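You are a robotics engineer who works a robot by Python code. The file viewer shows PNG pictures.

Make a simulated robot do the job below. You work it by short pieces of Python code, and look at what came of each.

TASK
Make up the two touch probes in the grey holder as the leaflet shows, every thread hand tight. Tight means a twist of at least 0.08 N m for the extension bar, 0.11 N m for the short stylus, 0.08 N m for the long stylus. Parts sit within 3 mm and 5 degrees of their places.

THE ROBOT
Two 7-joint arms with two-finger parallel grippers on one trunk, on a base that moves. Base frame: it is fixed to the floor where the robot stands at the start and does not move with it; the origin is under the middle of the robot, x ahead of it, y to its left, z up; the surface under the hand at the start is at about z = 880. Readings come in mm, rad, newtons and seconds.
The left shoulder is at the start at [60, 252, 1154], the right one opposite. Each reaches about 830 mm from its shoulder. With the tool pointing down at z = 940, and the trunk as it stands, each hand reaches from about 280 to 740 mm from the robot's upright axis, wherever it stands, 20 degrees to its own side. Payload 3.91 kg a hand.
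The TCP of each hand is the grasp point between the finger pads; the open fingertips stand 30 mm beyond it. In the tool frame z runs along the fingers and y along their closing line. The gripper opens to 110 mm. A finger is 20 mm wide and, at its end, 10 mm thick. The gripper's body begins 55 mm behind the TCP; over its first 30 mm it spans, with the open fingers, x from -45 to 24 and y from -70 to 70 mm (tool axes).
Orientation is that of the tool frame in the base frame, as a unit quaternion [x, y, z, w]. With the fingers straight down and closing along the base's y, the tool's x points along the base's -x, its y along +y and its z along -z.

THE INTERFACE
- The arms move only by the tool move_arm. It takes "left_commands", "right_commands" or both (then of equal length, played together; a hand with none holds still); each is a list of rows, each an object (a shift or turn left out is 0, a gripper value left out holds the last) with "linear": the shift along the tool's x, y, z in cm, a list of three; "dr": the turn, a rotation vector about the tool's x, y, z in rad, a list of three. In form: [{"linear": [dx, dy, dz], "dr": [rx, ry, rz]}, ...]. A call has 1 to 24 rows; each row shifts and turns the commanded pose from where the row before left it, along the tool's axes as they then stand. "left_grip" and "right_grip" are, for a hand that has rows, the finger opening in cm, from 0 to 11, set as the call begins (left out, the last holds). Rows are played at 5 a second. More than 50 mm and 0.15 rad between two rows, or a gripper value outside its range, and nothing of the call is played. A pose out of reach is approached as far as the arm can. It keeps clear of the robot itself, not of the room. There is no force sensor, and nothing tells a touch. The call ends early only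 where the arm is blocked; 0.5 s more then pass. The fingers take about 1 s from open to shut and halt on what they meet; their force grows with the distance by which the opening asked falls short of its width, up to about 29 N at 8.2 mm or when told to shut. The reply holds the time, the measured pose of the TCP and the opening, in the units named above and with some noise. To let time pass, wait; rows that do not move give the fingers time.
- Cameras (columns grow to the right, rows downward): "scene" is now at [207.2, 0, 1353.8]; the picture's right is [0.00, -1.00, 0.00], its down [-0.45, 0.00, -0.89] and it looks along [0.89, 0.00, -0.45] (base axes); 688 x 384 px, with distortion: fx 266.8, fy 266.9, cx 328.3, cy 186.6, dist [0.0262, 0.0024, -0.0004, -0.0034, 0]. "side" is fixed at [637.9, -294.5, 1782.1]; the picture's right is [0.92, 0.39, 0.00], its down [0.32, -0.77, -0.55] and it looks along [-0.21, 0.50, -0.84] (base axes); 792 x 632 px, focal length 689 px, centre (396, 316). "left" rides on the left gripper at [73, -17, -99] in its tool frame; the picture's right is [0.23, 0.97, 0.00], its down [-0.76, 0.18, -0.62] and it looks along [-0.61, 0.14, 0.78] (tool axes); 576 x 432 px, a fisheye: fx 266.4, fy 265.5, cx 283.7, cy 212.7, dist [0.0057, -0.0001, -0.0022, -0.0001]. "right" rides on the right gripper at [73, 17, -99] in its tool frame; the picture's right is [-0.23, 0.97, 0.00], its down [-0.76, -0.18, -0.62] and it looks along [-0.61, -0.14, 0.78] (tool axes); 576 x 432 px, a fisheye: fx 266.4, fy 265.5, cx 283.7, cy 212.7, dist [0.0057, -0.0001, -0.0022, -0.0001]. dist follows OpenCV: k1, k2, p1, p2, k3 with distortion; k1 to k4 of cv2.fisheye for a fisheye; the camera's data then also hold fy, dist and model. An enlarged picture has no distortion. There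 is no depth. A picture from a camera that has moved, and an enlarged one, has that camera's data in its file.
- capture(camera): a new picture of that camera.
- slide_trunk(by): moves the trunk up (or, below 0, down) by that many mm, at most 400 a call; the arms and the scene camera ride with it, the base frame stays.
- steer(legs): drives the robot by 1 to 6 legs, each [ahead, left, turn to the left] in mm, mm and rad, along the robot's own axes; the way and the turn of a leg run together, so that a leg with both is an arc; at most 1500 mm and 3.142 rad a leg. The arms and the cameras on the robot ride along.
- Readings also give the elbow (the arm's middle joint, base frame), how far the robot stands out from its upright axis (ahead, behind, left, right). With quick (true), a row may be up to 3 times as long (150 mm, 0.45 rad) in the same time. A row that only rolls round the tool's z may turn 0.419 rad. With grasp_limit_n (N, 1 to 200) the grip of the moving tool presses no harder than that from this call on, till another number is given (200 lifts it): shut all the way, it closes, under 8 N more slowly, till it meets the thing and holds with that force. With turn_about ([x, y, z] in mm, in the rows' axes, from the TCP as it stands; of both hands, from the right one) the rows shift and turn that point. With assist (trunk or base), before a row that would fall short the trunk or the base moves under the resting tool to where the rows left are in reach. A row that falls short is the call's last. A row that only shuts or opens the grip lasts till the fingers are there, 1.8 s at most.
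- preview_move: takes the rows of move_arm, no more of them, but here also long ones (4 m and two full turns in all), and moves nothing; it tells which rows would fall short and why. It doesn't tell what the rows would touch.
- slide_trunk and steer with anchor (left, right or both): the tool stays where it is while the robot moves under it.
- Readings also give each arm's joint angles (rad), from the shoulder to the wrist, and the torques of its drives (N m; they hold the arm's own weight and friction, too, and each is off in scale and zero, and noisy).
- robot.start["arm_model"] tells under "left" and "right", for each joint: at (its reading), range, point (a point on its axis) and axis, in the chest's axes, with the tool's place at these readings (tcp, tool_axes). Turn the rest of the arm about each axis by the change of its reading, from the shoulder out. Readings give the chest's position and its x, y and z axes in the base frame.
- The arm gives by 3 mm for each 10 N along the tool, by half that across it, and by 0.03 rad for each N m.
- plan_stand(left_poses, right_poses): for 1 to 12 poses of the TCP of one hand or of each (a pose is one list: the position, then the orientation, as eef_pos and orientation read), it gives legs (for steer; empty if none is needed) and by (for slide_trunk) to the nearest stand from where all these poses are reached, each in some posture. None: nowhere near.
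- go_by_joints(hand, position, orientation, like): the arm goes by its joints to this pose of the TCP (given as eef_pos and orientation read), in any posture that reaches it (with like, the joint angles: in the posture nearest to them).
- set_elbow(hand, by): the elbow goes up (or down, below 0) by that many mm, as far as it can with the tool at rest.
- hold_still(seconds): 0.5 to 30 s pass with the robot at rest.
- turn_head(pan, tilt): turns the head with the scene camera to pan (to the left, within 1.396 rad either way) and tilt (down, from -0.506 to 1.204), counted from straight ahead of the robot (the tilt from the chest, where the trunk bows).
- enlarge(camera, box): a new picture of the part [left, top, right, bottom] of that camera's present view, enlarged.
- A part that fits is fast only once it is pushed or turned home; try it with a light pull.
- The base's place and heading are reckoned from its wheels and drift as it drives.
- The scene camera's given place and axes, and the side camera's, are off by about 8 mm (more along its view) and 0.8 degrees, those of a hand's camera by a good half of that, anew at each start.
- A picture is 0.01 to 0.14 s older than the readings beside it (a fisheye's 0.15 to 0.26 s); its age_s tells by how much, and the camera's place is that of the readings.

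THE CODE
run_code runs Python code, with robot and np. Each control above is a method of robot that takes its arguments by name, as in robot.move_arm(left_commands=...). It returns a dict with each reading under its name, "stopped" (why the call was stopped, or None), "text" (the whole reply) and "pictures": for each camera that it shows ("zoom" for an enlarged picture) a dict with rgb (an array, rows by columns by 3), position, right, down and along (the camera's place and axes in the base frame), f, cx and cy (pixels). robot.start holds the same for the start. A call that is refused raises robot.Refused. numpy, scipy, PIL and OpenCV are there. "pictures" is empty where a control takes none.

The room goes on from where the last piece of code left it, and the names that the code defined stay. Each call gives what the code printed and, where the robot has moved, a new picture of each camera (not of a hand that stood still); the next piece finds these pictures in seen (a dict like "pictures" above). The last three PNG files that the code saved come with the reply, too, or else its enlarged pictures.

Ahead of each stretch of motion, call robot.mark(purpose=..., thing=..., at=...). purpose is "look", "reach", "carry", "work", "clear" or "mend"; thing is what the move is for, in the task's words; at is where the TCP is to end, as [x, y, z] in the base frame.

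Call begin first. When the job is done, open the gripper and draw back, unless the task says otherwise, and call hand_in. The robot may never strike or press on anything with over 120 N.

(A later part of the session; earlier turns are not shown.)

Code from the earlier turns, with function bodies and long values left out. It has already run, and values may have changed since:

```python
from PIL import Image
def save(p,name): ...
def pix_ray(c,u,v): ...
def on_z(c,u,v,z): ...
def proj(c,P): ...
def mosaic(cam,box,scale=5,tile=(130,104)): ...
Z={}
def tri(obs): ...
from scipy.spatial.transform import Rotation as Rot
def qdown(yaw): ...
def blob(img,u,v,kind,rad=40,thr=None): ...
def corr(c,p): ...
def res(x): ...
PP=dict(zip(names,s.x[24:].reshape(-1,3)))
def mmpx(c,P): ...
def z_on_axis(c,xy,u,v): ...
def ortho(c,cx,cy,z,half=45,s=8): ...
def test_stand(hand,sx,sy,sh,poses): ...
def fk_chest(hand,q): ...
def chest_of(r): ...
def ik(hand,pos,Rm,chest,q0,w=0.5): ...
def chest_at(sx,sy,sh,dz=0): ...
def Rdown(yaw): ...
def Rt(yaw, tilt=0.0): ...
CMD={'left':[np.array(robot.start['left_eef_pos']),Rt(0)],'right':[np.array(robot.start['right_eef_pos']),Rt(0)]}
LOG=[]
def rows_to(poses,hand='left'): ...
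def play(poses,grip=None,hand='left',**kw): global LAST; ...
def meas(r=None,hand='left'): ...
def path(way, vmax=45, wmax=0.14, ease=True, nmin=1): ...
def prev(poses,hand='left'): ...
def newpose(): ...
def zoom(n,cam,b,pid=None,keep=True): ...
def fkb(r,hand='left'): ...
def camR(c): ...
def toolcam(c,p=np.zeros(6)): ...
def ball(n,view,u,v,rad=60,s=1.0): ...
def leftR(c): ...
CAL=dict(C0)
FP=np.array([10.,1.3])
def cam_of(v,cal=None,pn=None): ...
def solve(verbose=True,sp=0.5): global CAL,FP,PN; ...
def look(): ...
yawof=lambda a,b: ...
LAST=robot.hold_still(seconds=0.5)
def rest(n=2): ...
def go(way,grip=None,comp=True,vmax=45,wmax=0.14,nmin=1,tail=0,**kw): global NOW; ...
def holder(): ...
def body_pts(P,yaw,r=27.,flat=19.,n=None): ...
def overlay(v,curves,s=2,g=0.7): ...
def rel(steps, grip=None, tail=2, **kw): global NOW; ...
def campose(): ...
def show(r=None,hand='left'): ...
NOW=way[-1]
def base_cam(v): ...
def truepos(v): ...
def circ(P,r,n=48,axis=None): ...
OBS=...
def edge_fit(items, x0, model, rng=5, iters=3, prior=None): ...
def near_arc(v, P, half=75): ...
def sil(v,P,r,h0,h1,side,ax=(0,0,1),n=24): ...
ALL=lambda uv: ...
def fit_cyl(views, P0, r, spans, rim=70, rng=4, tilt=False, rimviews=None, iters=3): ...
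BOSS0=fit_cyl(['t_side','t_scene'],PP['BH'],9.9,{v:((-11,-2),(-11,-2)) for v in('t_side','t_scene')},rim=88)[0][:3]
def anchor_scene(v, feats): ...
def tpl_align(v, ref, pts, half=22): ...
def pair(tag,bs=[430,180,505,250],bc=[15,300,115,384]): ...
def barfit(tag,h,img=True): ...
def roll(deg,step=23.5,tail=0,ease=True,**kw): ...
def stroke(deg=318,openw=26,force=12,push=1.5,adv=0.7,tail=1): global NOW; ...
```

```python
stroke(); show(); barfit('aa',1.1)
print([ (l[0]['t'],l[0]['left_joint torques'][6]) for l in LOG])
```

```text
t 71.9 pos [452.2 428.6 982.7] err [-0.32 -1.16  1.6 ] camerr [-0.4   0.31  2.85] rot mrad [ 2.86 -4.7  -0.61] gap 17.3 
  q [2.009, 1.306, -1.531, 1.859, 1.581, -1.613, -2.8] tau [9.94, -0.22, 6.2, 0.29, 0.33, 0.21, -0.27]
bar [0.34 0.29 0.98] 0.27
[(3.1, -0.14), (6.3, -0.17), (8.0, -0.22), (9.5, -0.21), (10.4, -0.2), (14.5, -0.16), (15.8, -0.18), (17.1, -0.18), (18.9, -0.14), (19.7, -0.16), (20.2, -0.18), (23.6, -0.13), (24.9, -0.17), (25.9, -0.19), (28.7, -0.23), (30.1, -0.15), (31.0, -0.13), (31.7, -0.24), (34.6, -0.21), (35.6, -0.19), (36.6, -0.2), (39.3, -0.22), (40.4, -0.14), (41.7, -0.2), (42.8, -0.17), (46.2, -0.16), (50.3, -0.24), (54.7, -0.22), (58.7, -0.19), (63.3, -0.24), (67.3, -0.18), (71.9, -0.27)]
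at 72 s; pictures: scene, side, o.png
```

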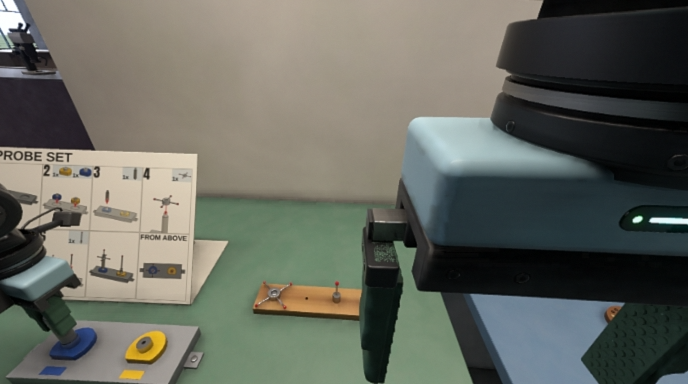

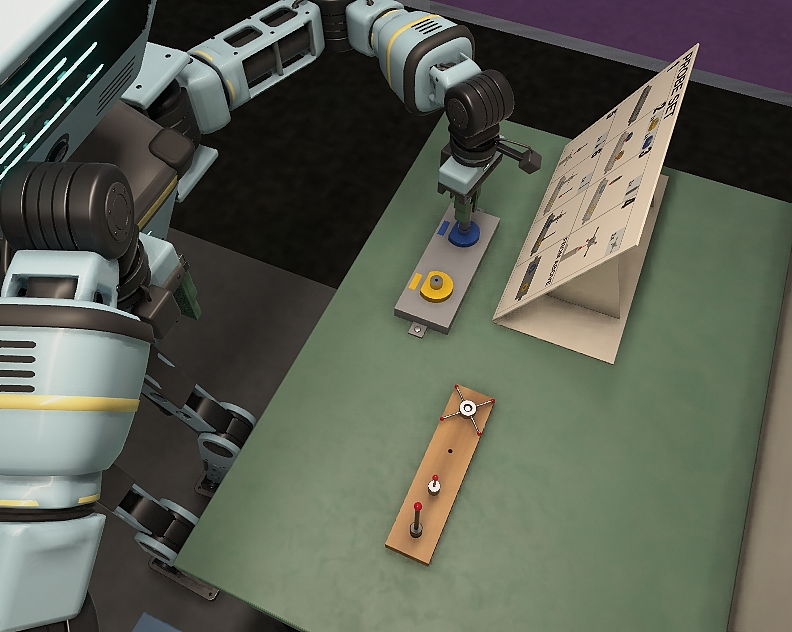

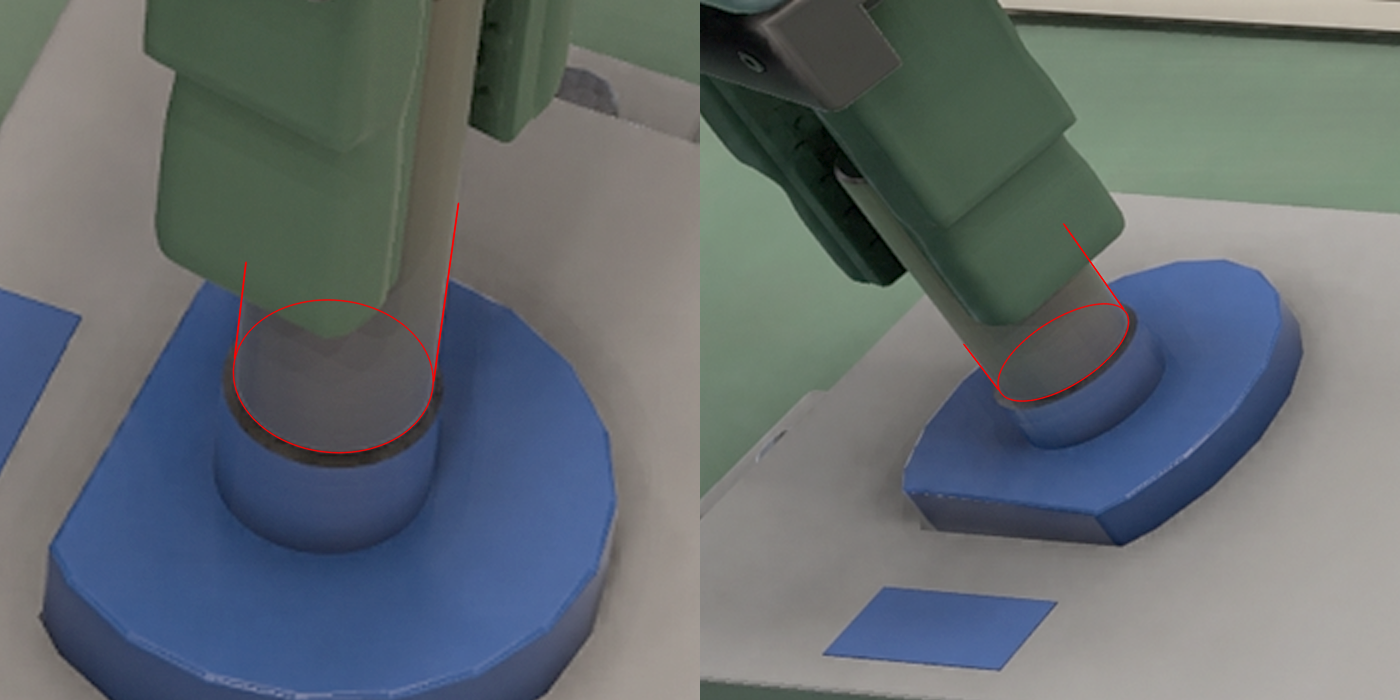

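```python
def tau7(): return LAST['left_joint torques'][6]
T0=-0.18
def back(deg,openw=26,dz=0.8):
    n=int(np.ceil(deg/23.5+1)); w=np.ones(n); w[0]=w[-1]=.5; A=np.cumsum(w)/w.sum()*deg
    rel([(0,0,0),(0,0,dz)]+[(0,0,dz,a) for a in A],grip=openw,tail=0)
back(240); print('open',tau7())
rel([(0,0,0),(0,0,-1.5),(0,0,-1.5,-15),(0,0,-1.5,-30)],grip=0,tail=0,grasp_limit_n=12); print(NOW[3],tau7(),LAST['left_finger_gap'])
while NOW[3]>-170 and tau7()>T0-0.15:
    rel([(0,0,0,-15),(0,0,0,-30)],tail=0); print(NOW[3],tau7(),LAST['left_finger_gap'],LAST['t'])
show(); barfit('ab',0.7); zoom('ab_h','left',[225,105,335,245])
```

```text
open -0.22
18.0 -0.27 17.7
-12.0 -0.29 17.7 77.8
-42.0 -0.22 17.7 78.6
-72.0 -0.22 17.7 79.4
-102.0 -0.28 17.7 80.2
-132.0 -0.29 17.6 81.0
-162.0 -0.34 17.6 81.8
t 81.8 pos [451.1 429.5 981.5] err [-1.42 -0.26  1.1 ] camerr [-0.89  0.01  1.11] rot mrad [0.18 4.93 4.99] gap 17.6 
  q [1.979, 1.304, -1.497, 1.857, 1.581, -1.623, -2.271] tau [11.05, 0.4, 7.73, 0.49, 0.18, 0.06, -0.34]
bar [0.47 0.48 0.52] 0.45
at 82 s; pictures: scene, left, side, o.png, ab_h.png
```

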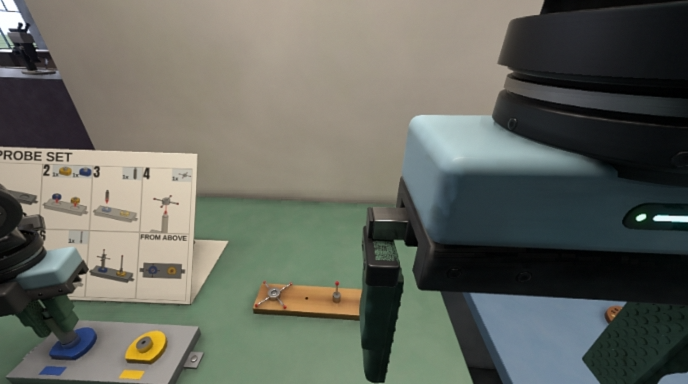

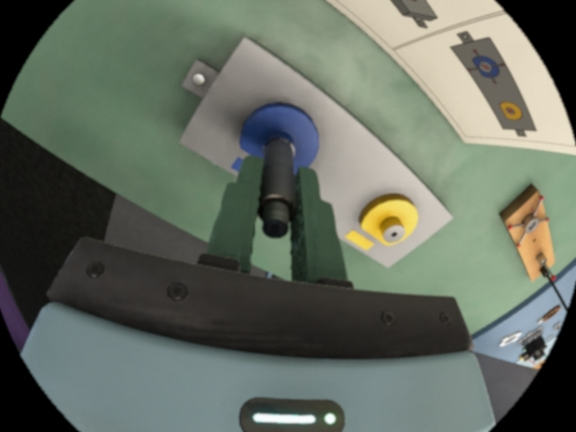

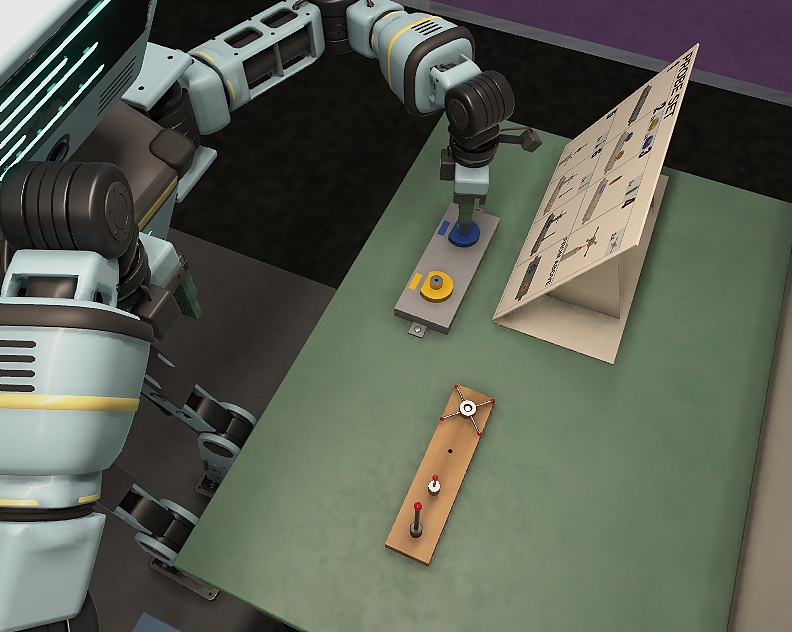

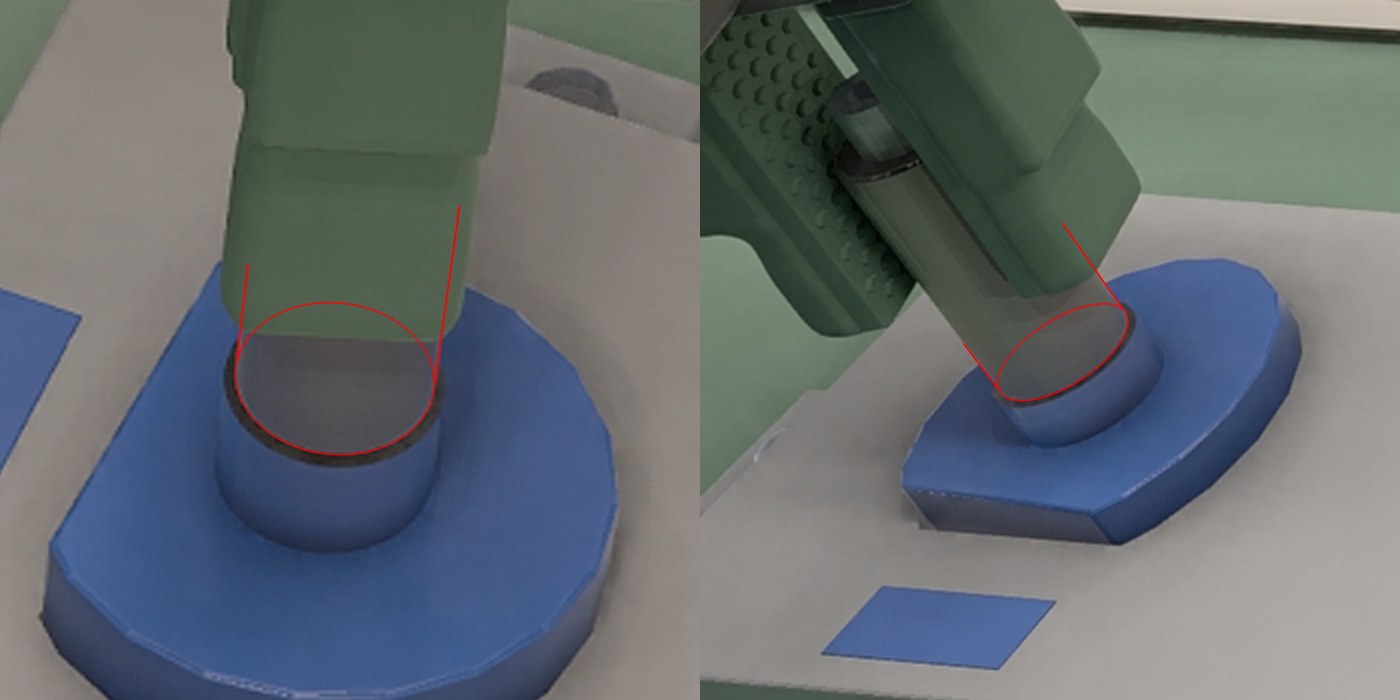

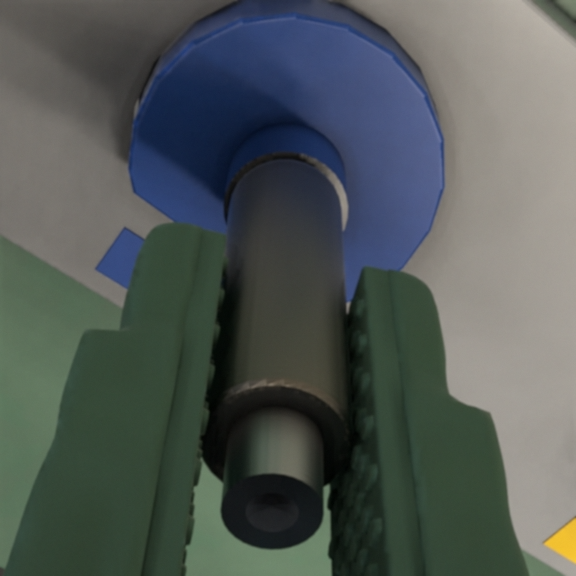

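```python
def twist():
    pc,Rc=campose(); return 1000*Rot.from_matrix(Rc@CMD['left'][1].T).as_rotvec()[2]
for i in range(2):
    rel([(0,0,-.6,-5),(0,0,-.6,-12)],tail=0); print(NOW[3],'tau',tau7(),'lag mrad',round(twist(),1),LAST['left_finger_gap'])
    if tau7()<-0.45: break
show(); barfit('ac',0.5); zoom('ac_h','left',[225,105,335,245])
```

```text
-174.0 tau -0.28 lag mrad 5.6 17.6
-186.0 tau -0.33 lag mrad 7.1 17.6
t 83.4 pos [451.9 428.9 982.1] err [-0.62 -0.86  2.9 ] camerr [-1.54  0.4   1.99] rot mrad [ 1.65 -3.94  7.09] gap 17.6 
  q [2.053, 1.311, -1.567, 1.864, 1.592, -1.607, -2.688] tau [10.1, -1.13, 6.29, -0.38, 0.17, 0.23, -0.33]
bar [0.44 0.51 0.54] 0.3
at 83 s; pictures: scene, left, side, o.png, ac_h.png
```

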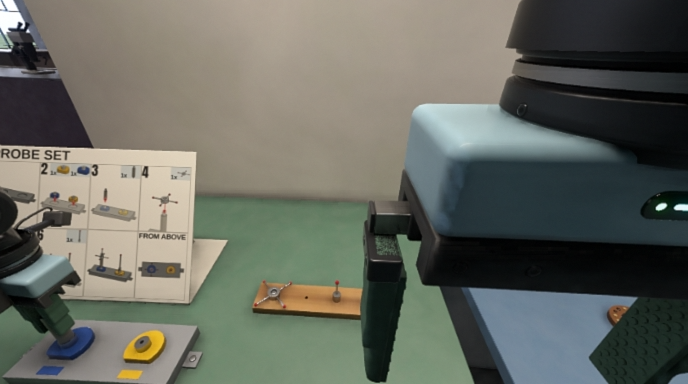

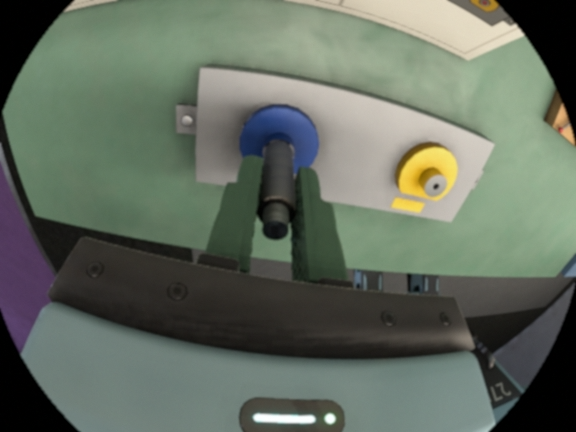

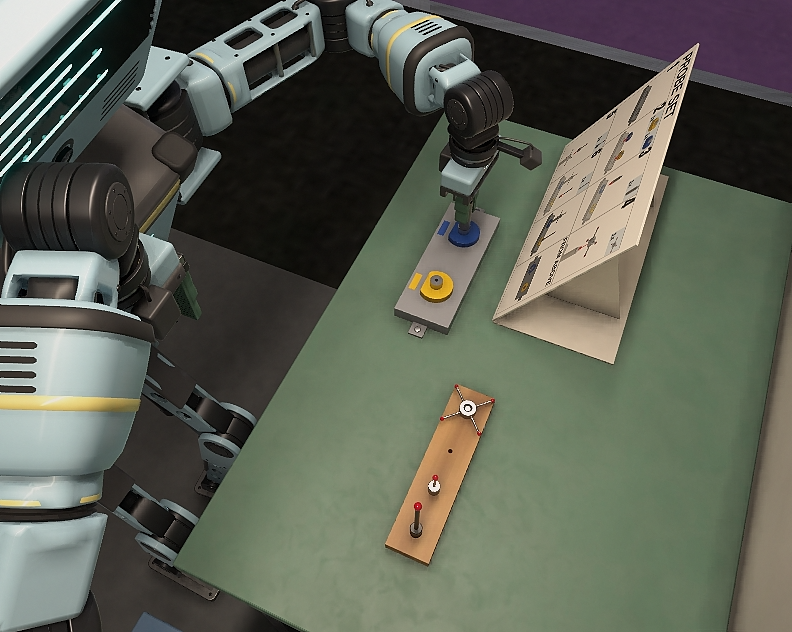

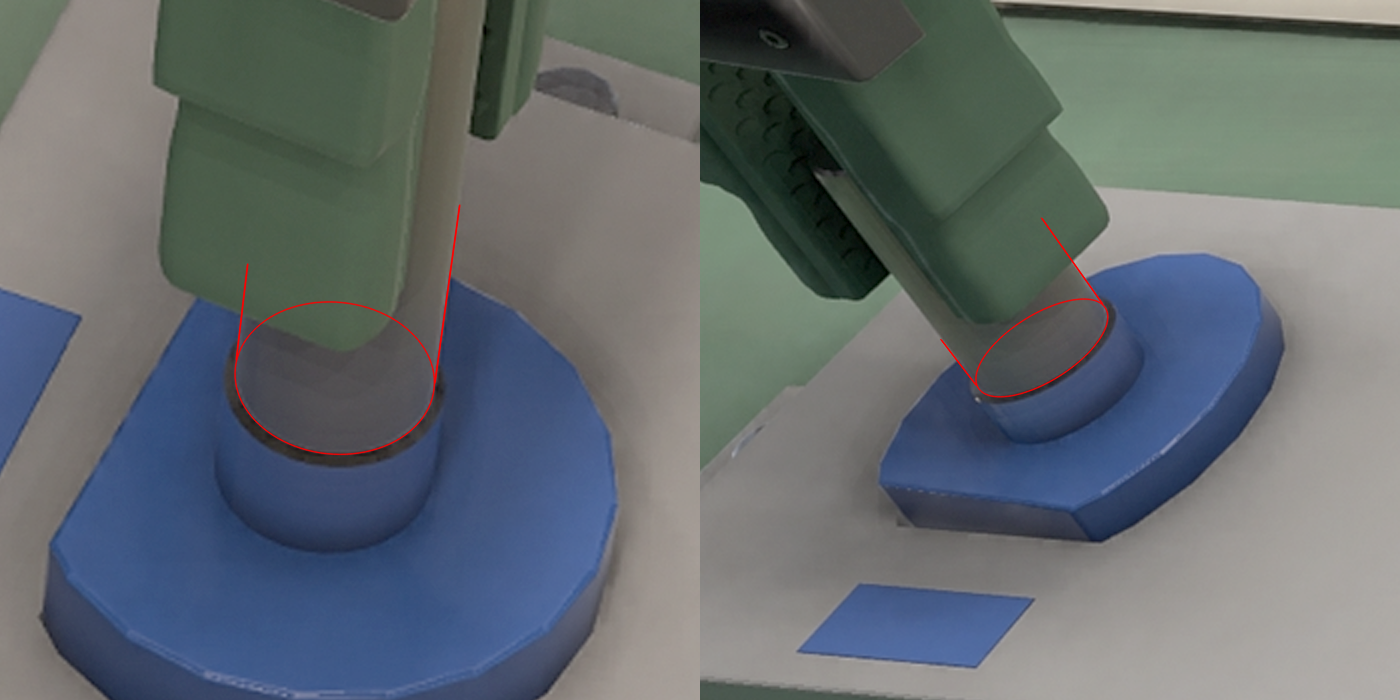

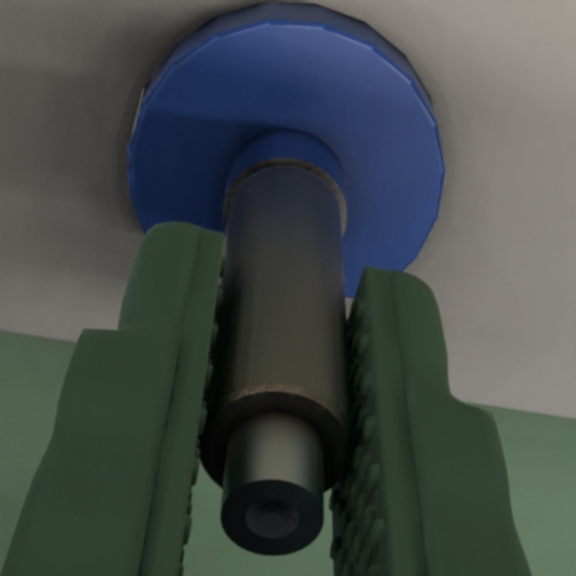

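```python
rel([(0,0,0),(0,0,0,-4),(0,0,0,-9)],grip=0,tail=1,grasp_limit_n=20); print(NOW[3],'tau',tau7(),'lag mrad',round(twist(),1),LAST['left_finger_gap'])
LAST=robot.hold_still(seconds=0.5); print('tau',tau7(),'lag mrad',round(twist(),1))
show(); barfit('ad',0.5); zoom('ad_h','left',[225,105,335,245])
```

```text
-195.0 tau -0.4 lag mrad 6.5 17.5
tau -0.29 lag mrad 5.8
t 84.7 pos [452.  429.  982.2] err [-0.52 -0.76  3.  ] camerr [-0.44  0.57  1.99] rot mrad [ 0.99 -0.14  5.84] gap 17.7 
  q [2.044, 1.309, -1.557, 1.862, 1.59, -1.613, -2.843] tau [11.44, -0.26, 7.43, -0.06, 0.2, 0.23, -0.29]
bar [ 0.52  0.25 -0.88] 0.46
at 85 s; pictures: scene, left, side, o.png, ad_h.png
```

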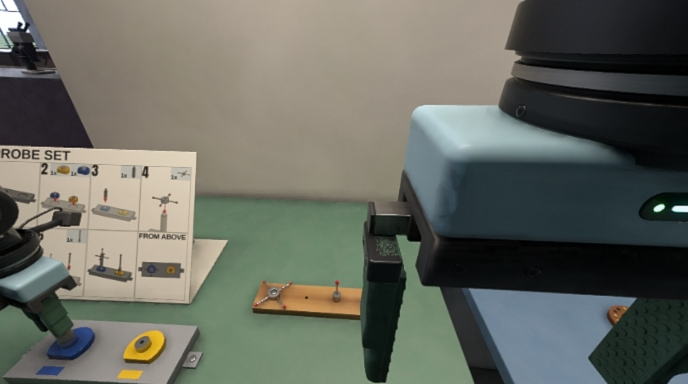

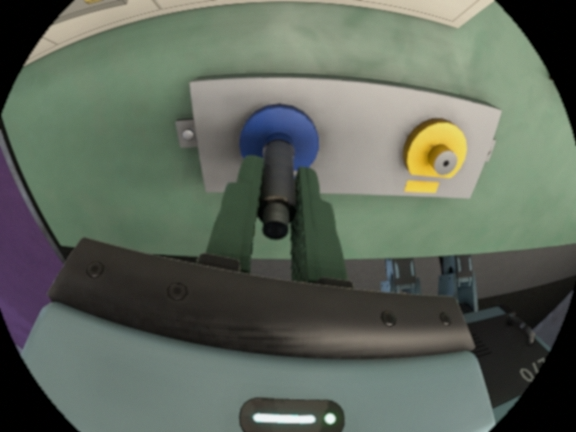

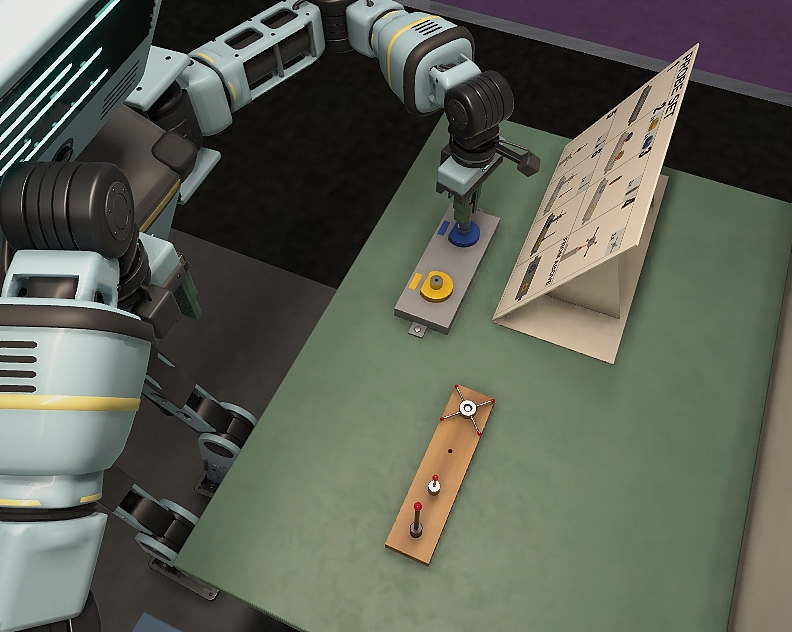

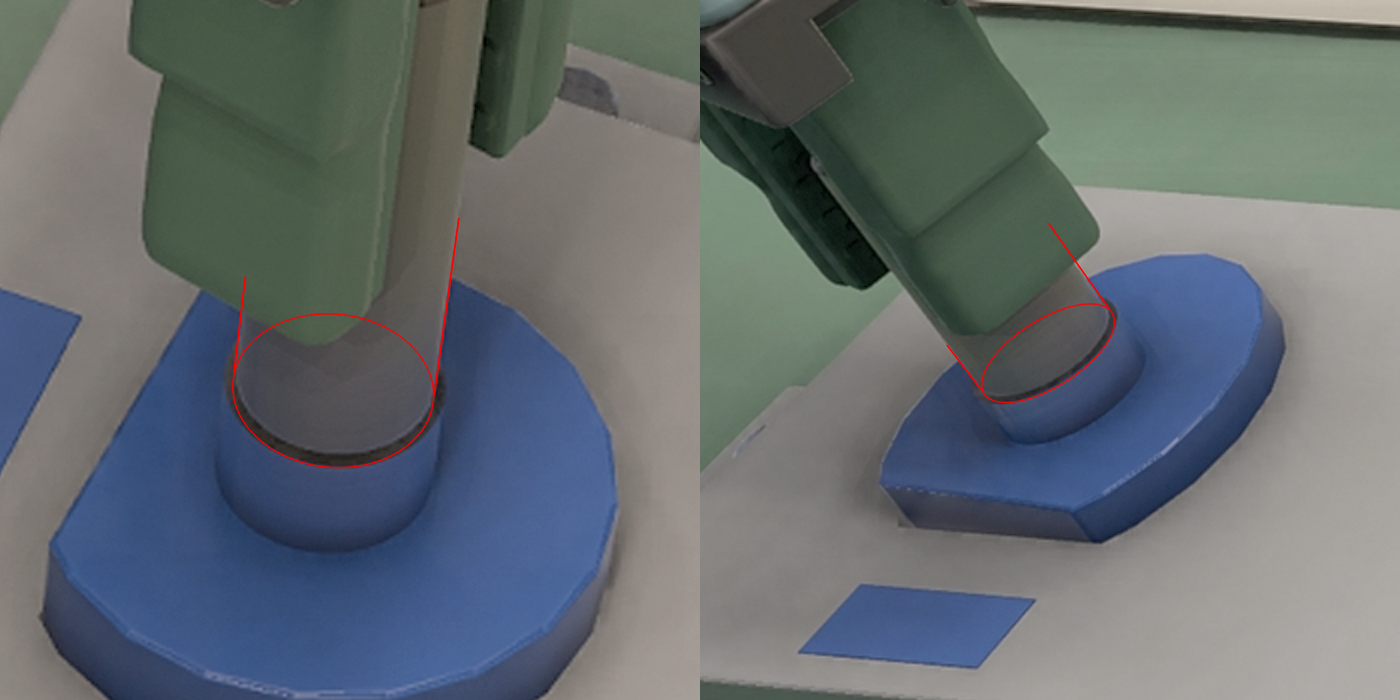

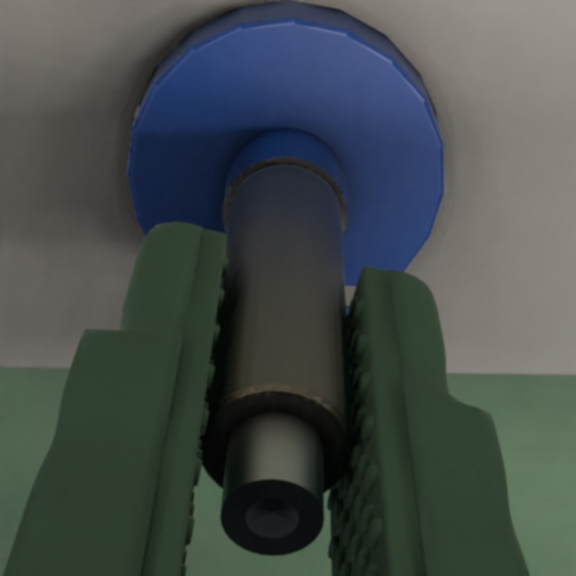

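```python
back(90,dz=1.7); print('open: tau',tau7(),'lag',round(twist(),1))
rel([(0,0,0),(0,0,-1.2)],grip=0,tail=0,grasp_limit_n=20); print('shut: tau',tau7(),'lag',round(twist(),1),LAST['left_finger_gap'])
ims=[]
look(); zoom('ae0','left',[255,180,300,245],keep=False); ims.append(Z['ae0']['rgb'])
for i in range(3):
    rel([(0,0,0,-4),(0,0,0,-8)],tail=1); print(NOW[3],'tau',tau7(),'lag mrad',round(twist(),1),LAST['left_finger_gap'])
    look(); zoom('ae%d'%(i+1),'left',[255,180,300,245],keep=False); ims.append(Z['ae%d'%(i+1)]['rgb'])
    if twist()>9.5 and tau7()<-0.4: break
Image.fromarray((255*(np.hstack([i[:,80:500] for i in ims])/255.)**.55).astype(np.uint8)).save('o.png')
```

```text
open: tau -0.22 lag 5.8
shut: tau -0.18 lag 5.5 17.2
-113.0 tau -0.39 lag mrad 7.3 17.2
-121.0 tau -0.42 lag mrad 11.9 17.2
at 90 s; pictures: scene, left, side, o.png
```

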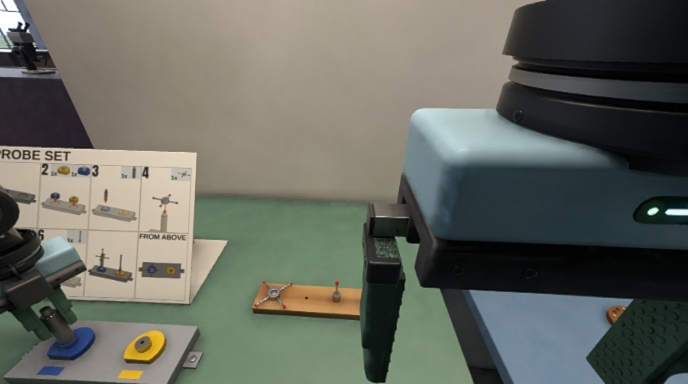

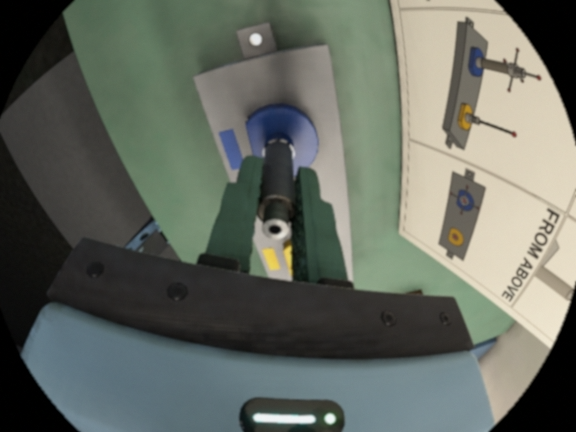

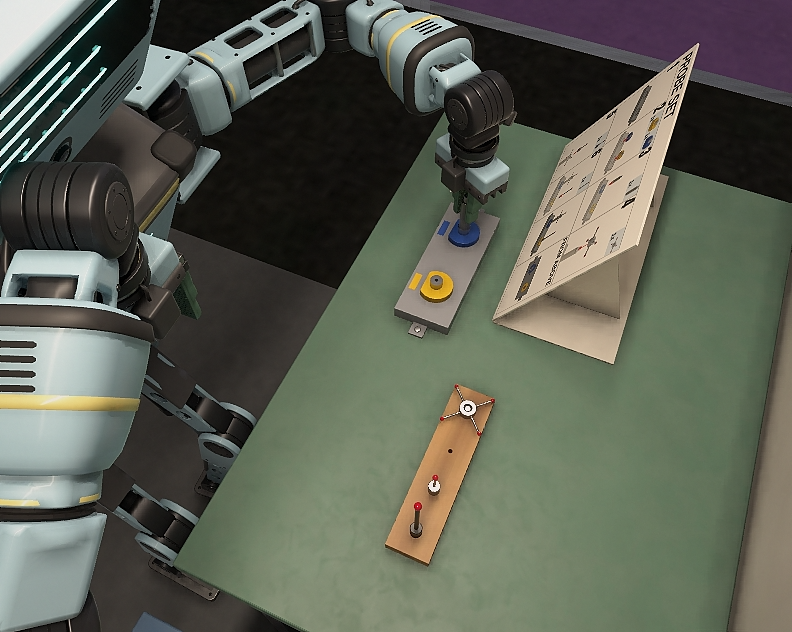

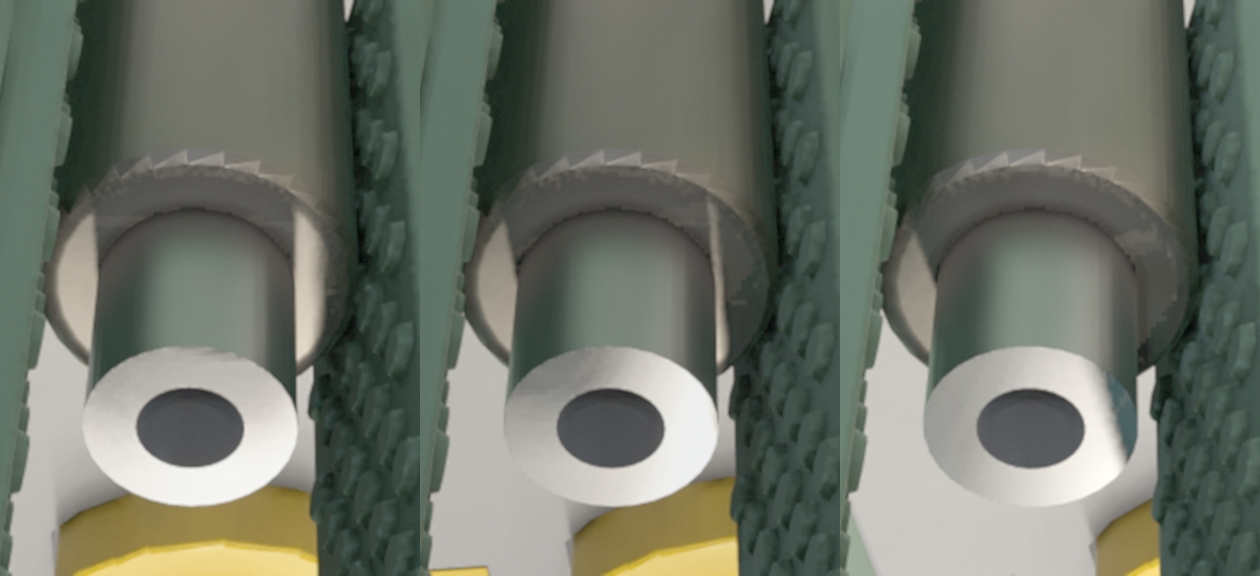

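```python
zoom('af_hold','left',[180,15,350,200],keep=True)
ST=(PP['s1']+PP['s2']+PP['s3']+PP['s4'])/4; d1=PP['s2']-PP['s4']; d2=PP['s1']-PP['s3']
syaw=(np.degrees(np.arctan2(d1[1],d1[0]))+np.degrees(np.arctan2(d2[1],d2[0]))-90)/2; print(ST,PP['star'],syaw,np.linalg.norm(d1)/2,np.linalg.norm(d2)/2)
YG=syaw-45-90; ZG=PP['star'][2]-9.5+30
robot.mark(purpose='clear',thing='extension bar',at=[452,429,1040])
rel([(0,0,0),(0,0,4)],grip=35,tail=0,grasp_limit_n=20)
way=[[452.3,429.5,1025,-119,0],[458,412,1048,-116,0],[505,280,1040,-103,0],[560,142,990,YG-1,0],[ST[0],ST[1],952,YG,0],[ST[0],ST[1],ZG,YG,0]]
t=prev(path([NOW]+way)); print(t); assert 'every row' in t
robot.mark(purpose='reach',thing='star stylus',at=[float(ST[0]),float(ST[1]),float(ZG)])
go(way,comp=[.1,.6,1.8],vmax=38,tail=2); show()
look(); zoom('ag_star','left',[190,90,370,270]); print(proj(cam_of('ag_star'),[PP[k] for k in('star','s1','s2','s3','s4')]))
zoom('ag_scene','scene',[15,290,115,384])
```

```text
[564.65 132.3  902.03] [564.88 131.81 908.07] 43.6742163916699 38.99855415227835 38.92457194316251
every row is in reach
t 93.8 pos [565.1 132.2 927.9] err [0.55 0.5  1.13] camerr [0.99 1.17 1.32] rot mrad [-1.2  -0.26 -2.67] gap 35.3 
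  q [1.955, 0.456, -1.6, 1.442, 1.531, -1.51, -0.609] tau [19.29, 0.47, 6.87, 0.57, 0.11, 0.15, -0.17]
[[278.6  330.04]
 [146.82 128.98]
 [475.19 207.18]
 [376.29 443.85]
 [115.68 394.62]]
at 94 s; pictures: scene, left, side, af_hold.png, ag_star.png, ag_scene.png
```

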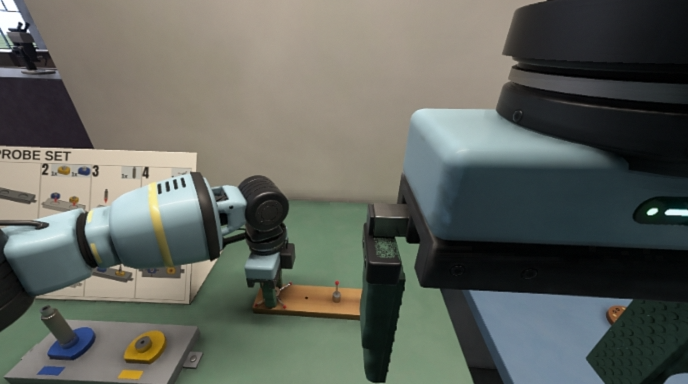

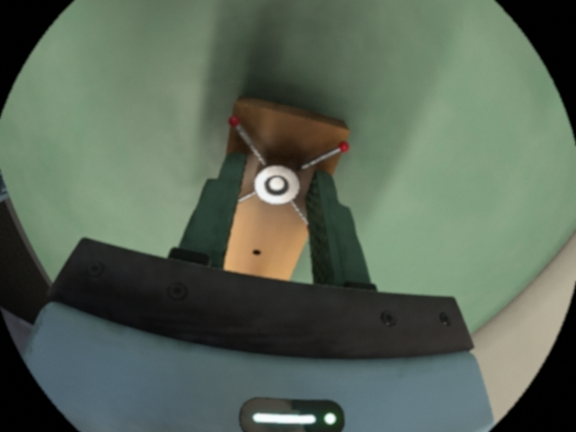

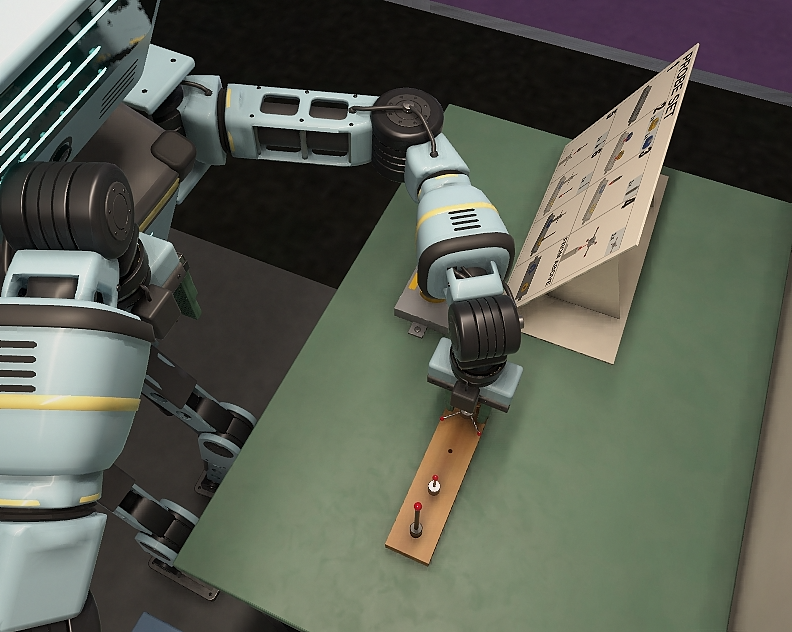

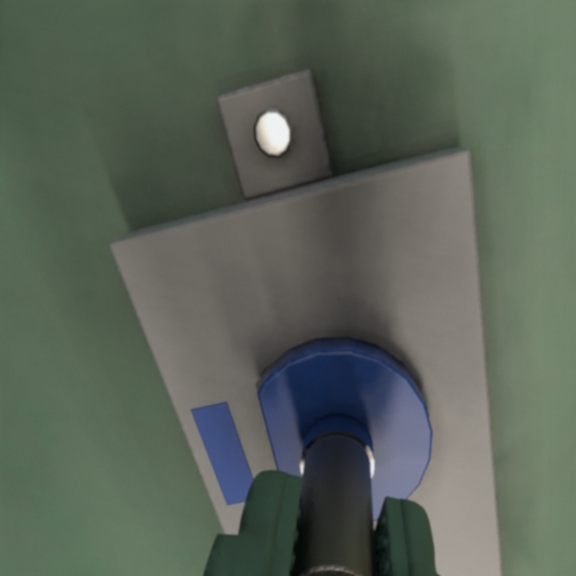

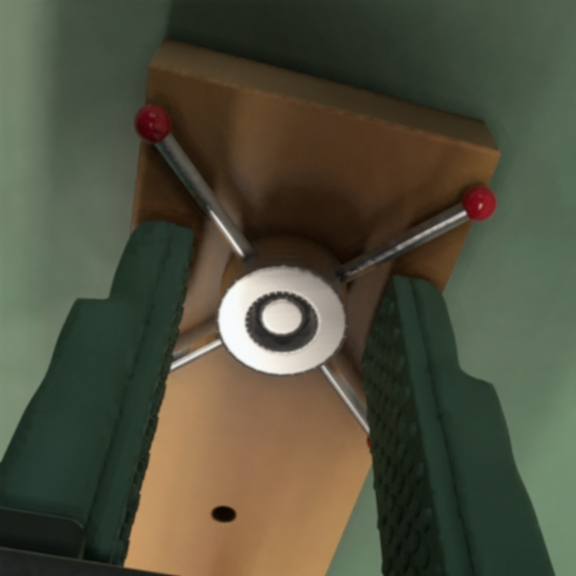

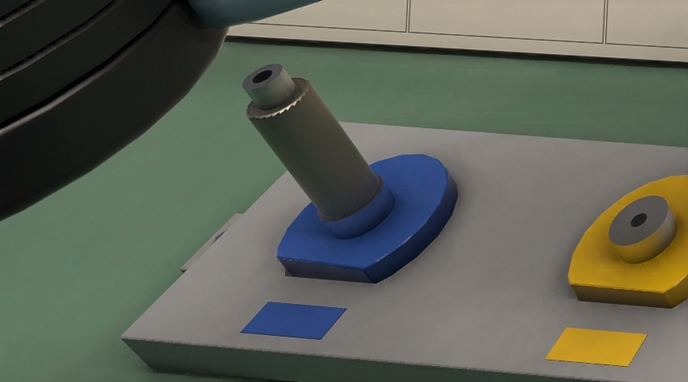

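```python
print(ball('s1','ag_star',153,123,rad=30),ball('s2','ag_star',479,203,rad=30))
OBS=[o for o in OBS if not(o[0]=='star' and o[1]=='r_ext')]
OBS+=[['star','ag_star',282,320,1.5],['r4','ag_star',148,66,2],['r3','ag_star',500,152,2],
['YH','x_yel',199,348,1],['Y1','x_yel',50,391,1.5],['Y2','x_yel',158,406,1.5],['Y3','x_yel',139,436,1.5],['Y4','x_yel',33,423,1.5],['h1','x_yel',268,466,2],['h2','x_yel',502,167,2],['h3','x_hold',169,91,2],['h4','x_hold',192,523,2],
['h4','af_hold',110,245,1.5],['h3','af_hold',470,152,1.5],['L1','af_hold',191,409,1],['L2','af_hold',227,402,1],
['L1','ag_scene',240.5,332.5,1],['L2','ag_scene',269,302.5,1],['L3','ag_scene',347,309,1],['L4','ag_scene',320,339,1],['YH','ag_scene',639,220,1],['SP','ag_scene',262.5,76.5,1],['SP','ae2',190.5+80,427,3]]
solve(False,sp=0.7); print(CAL['left'][:3],np.degrees(CAL['left'][3:]),FP)
pt,Rtool=truepos('ag_star'); ST=(PP['s1']+PP['s2']+PP['s3']+PP['s4'])/4
print('true-cmd',pt-CMD['left'][0],'balls',ST,Rtool.T@(ST-pt),'hub',PP['star'],Rtool.T@(PP['star']-pt),'SP',PP['SP'],'BH',PP['BH'])
c=cam_of('ag_scene'); zpl=PP['BH'][2]-12.6; a=on_z(c,277,257.5,zpl); b=on_z(c,364.5,267.5,zpl); print('body yaw',yawof(a,b),np.linalg.norm(a-b),'holder',holder()[2])
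S=PP['star']; Image.fromarray(overlay('ag_star',[(circ(S,12),(255,0,0)),(circ(S,6),(0,255,0)),(circ(S,6.6),(0,255,255))],4)[900:1600,800:1500]).save('o.png')
```

```text
(np.float64(153.34234234234233), np.float64(122.98298298298297), array([35.15, 36.28])) (np.float64(478.68743047830924), np.float64(202.6329254727475), array([33.53, 34.26]))
[ 3.05 -2.82  4.21] [ 0.01  0.27 -0.95] [9.87 0.82]
true-cmd [0.23 0.3  2.09] balls [564.8  132.32 901.69] [ 0.35  0.   27.17] hub [564.9  132.15 907.29] [ 0.18  0.11 21.57] SP [451.62 428.68 995.4 ] BH [452.02 429.48 922.87]
body yaw -2.825887331080764 37.044868110376036 holder -1.4940478973826856
at 94 s; pictures: o.png
```

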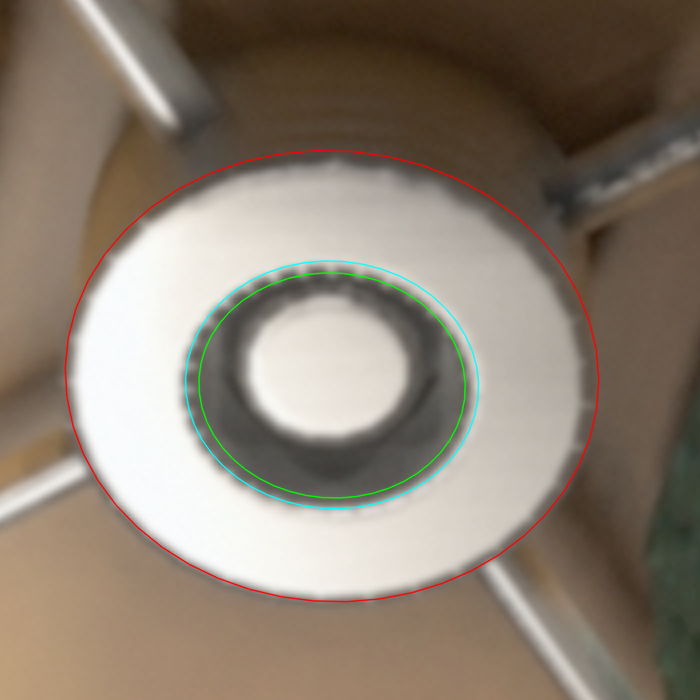

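```python
play(rest(1),grip=0,grasp_limit_n=12); print(LAST['left_finger_gap'],LAST['t']); assert 21<LAST['left_finger_gap']<27
SP=np.array([452.2,429.6,995.4]); YP=YG+45+0.4
way=[[ST[0],ST[1],950,YG,0],[558,150,1000,YG+3,0],[505,285,1050,-68,0],[457,410,1052,YP-2,0],[SP[0],SP[1]-1,1042,YP,0],[SP[0],SP[1],1033,YP,0]]
t=prev(path([NOW]+way)); print(t); assert 'every row' in t
robot.mark(purpose='carry',thing='star stylus',at=[float(SP[0]),float(SP[1]),1017])
P=path([NOW,[NOW[0],NOW[1],NOW[2]+6,YG,0]]); e=np.array([-.3,.3,1.2])
W=[list(np.array(w[:3])-e)+w[3:] for w in way]; W[0][:2]=NOW[:2]
P=[(np.array(NOW[:3])+[0,0,dz],Rt(YG)) for dz in(4,12)]+path([[NOW[0],NOW[1],NOW[2]+12,YG,0]]+W,vmax=40); P+=[P[-1]]*2
play(P); NOW=W[-1]; show()
look(); zoom('ah_star','left',[190,90,370,270]); zoom('ah_side','side',[425,150,510,240]); zoom('ah_scene','scene',[0,275,110,384])
```

```text
24.2 95.0
every row is in reach
t 98.1 pos [ 452.6  429.  1032.3] err [ 0.1 -0.3  0.5] camerr [-0.3  -0.69  0.3 ] rot mrad [-2.75  0.27 -1.56] gap 24.2 
  q [2.145, 1.293, -1.529, 1.838, 1.656, -1.724, -0.251] tau [11.2, -2.02, 6.98, -1.0, 0.07, 0.06, -0.2]
at 98 s; pictures: scene, left, side, ah_star.png, ah_side.png, ah_scene.png
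```

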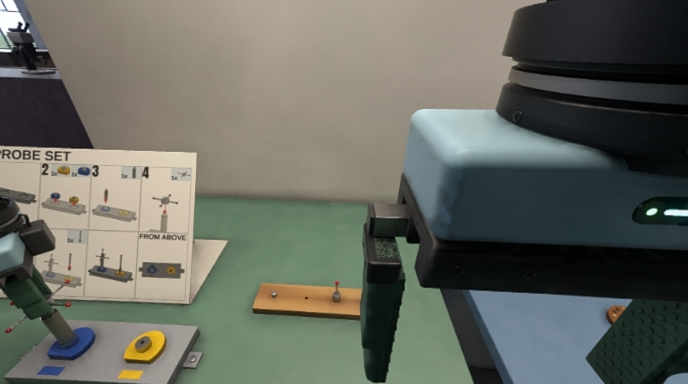

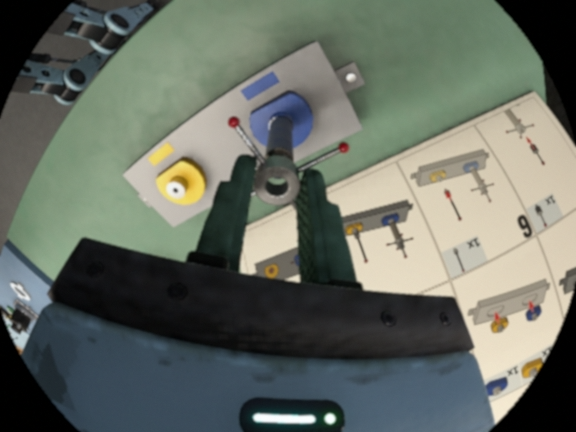

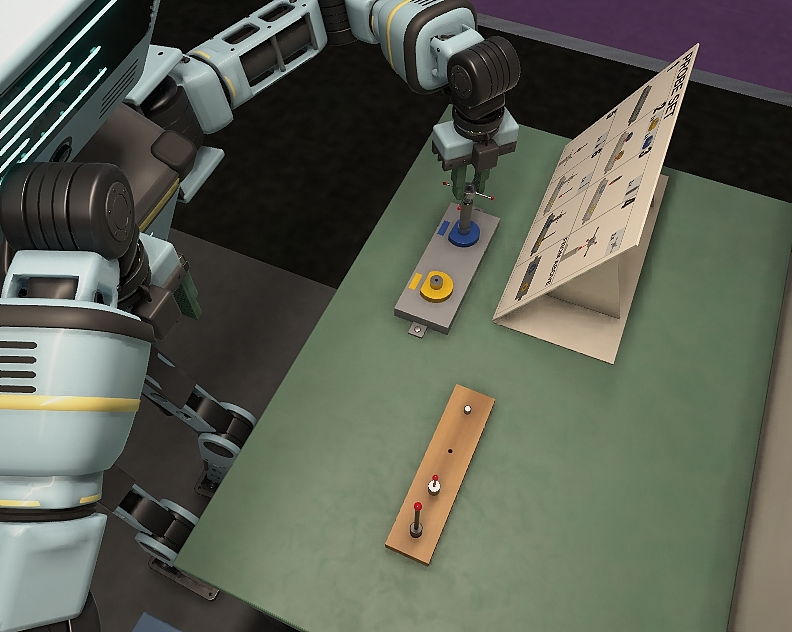

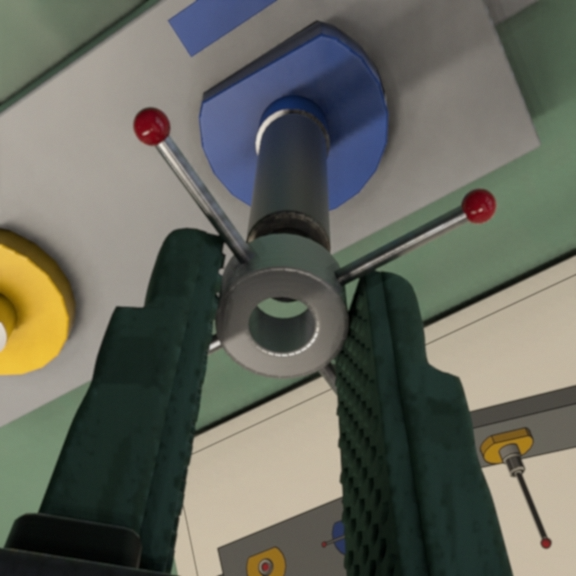

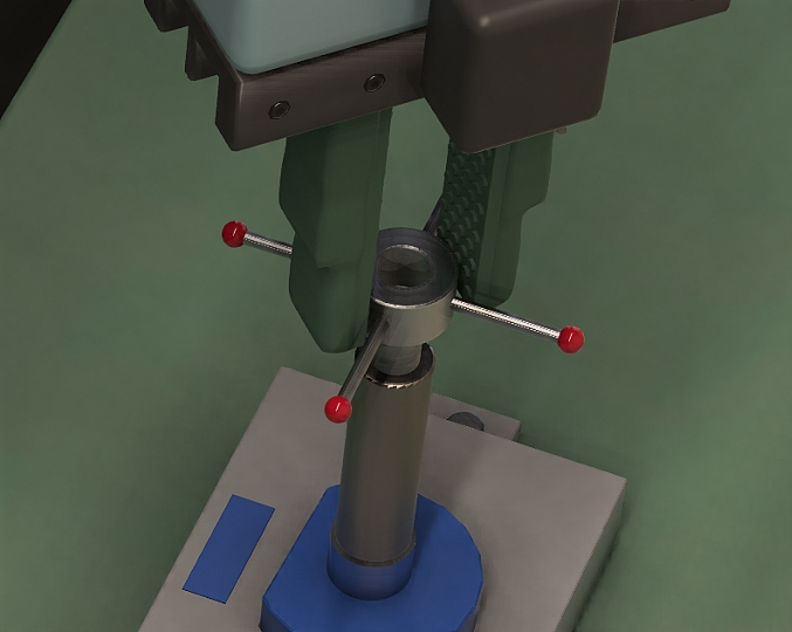

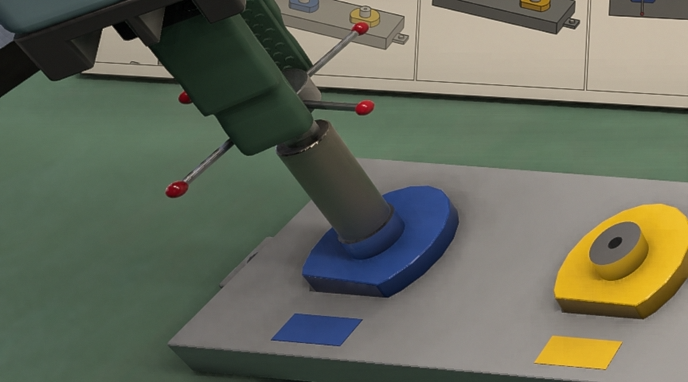

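```python
for n,v,u,w in [('A','ah_side',234,234),('A','ah_scene',177,189),('A','ah_star',152,126),('C','ah_side',571,339),('C','ah_scene',361,28),('D','ah_side',338,409),('D','ah_scene',366,107)]: ball('ah'+n,v,u,w,rad=28,s=.7)
OBS+=[['L4','ah_star',168,21,1],['L3','ah_star',191,56.5,1],['h3','ah_star',539,146,1.5],['L1','ah_scene',271,340.5,1],['L2','ah_scene',295.5,314,1],['L3','ah_scene',363,320,1],['L4','ah_scene',340,346.5,1],['YH','ah_scene',615,243,1]]
solve(False,sp=0.7); A_,C_,D_=PP['ahA'],PP['ahC'],PP['ahD']; ctr=(A_+C_)/2
print(A_,C_,D_,'centre',ctr,np.linalg.norm(A_-C_)/2,np.linalg.norm(D_-ctr),'yaw',np.degrees(np.arctan2(*(C_-A_)[1::-1])),np.degrees(np.arctan2(*(D_-ctr)[1::-1]))+90)
pt,Rtool=truepos('ah_star'); print('tcp',pt,'in hand',Rtool.T@(ctr-pt))
V=['ah_side','ah_scene','ah_star']
x,e,M=fit_cyl(V,BOSS0+[.3,.3,.5],8.9,{v:((3,54),(3,54)) for v in V},tilt=True,rng=3); top=x[:3]+71.8*np.array([x[4],x[5],1]); print(x,e,1000*x[4:],'spigot top',top,'offset',ctr-top)
Image.fromarray(np.hstack([overlay(V[0],[(m,(255,0,0)) for m in M[:3]]+[(circ(top,5.5),(0,255,0))])[500:1200,550:1050],overlay(V[1],[(M[i],(255,0,0)) for i in(0,3,4)])[:700,450:950],overlay(V[2],[(M[i],(255,0,0)) for i in(0,5,6)]+[(circ(top,5.5),(0,255,0))])[100:800,330:830]])).save('o.png')
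```

```text
[ 413.    429.82 1005.87] [ 490.97  428.27 1006.03] [ 451.28  390.3  1005.98] centre [ 451.99  429.04 1005.95] 38.99576501084631 38.752139212550404 yaw -1.138278534227439 -1.0421259985788964
tcp [ 452.11  429.32 1032.35] in hand [-0.07 -0.24 26.41]
[452.49 429.69 923.44   8.84  -0.    -0.  ] 0.26534324832181855 [-1.67 -2.41] spigot top [452.37 429.52 995.24] offset [-0.38 -0.48 10.71]
at 98 s; pictures: o.png
```

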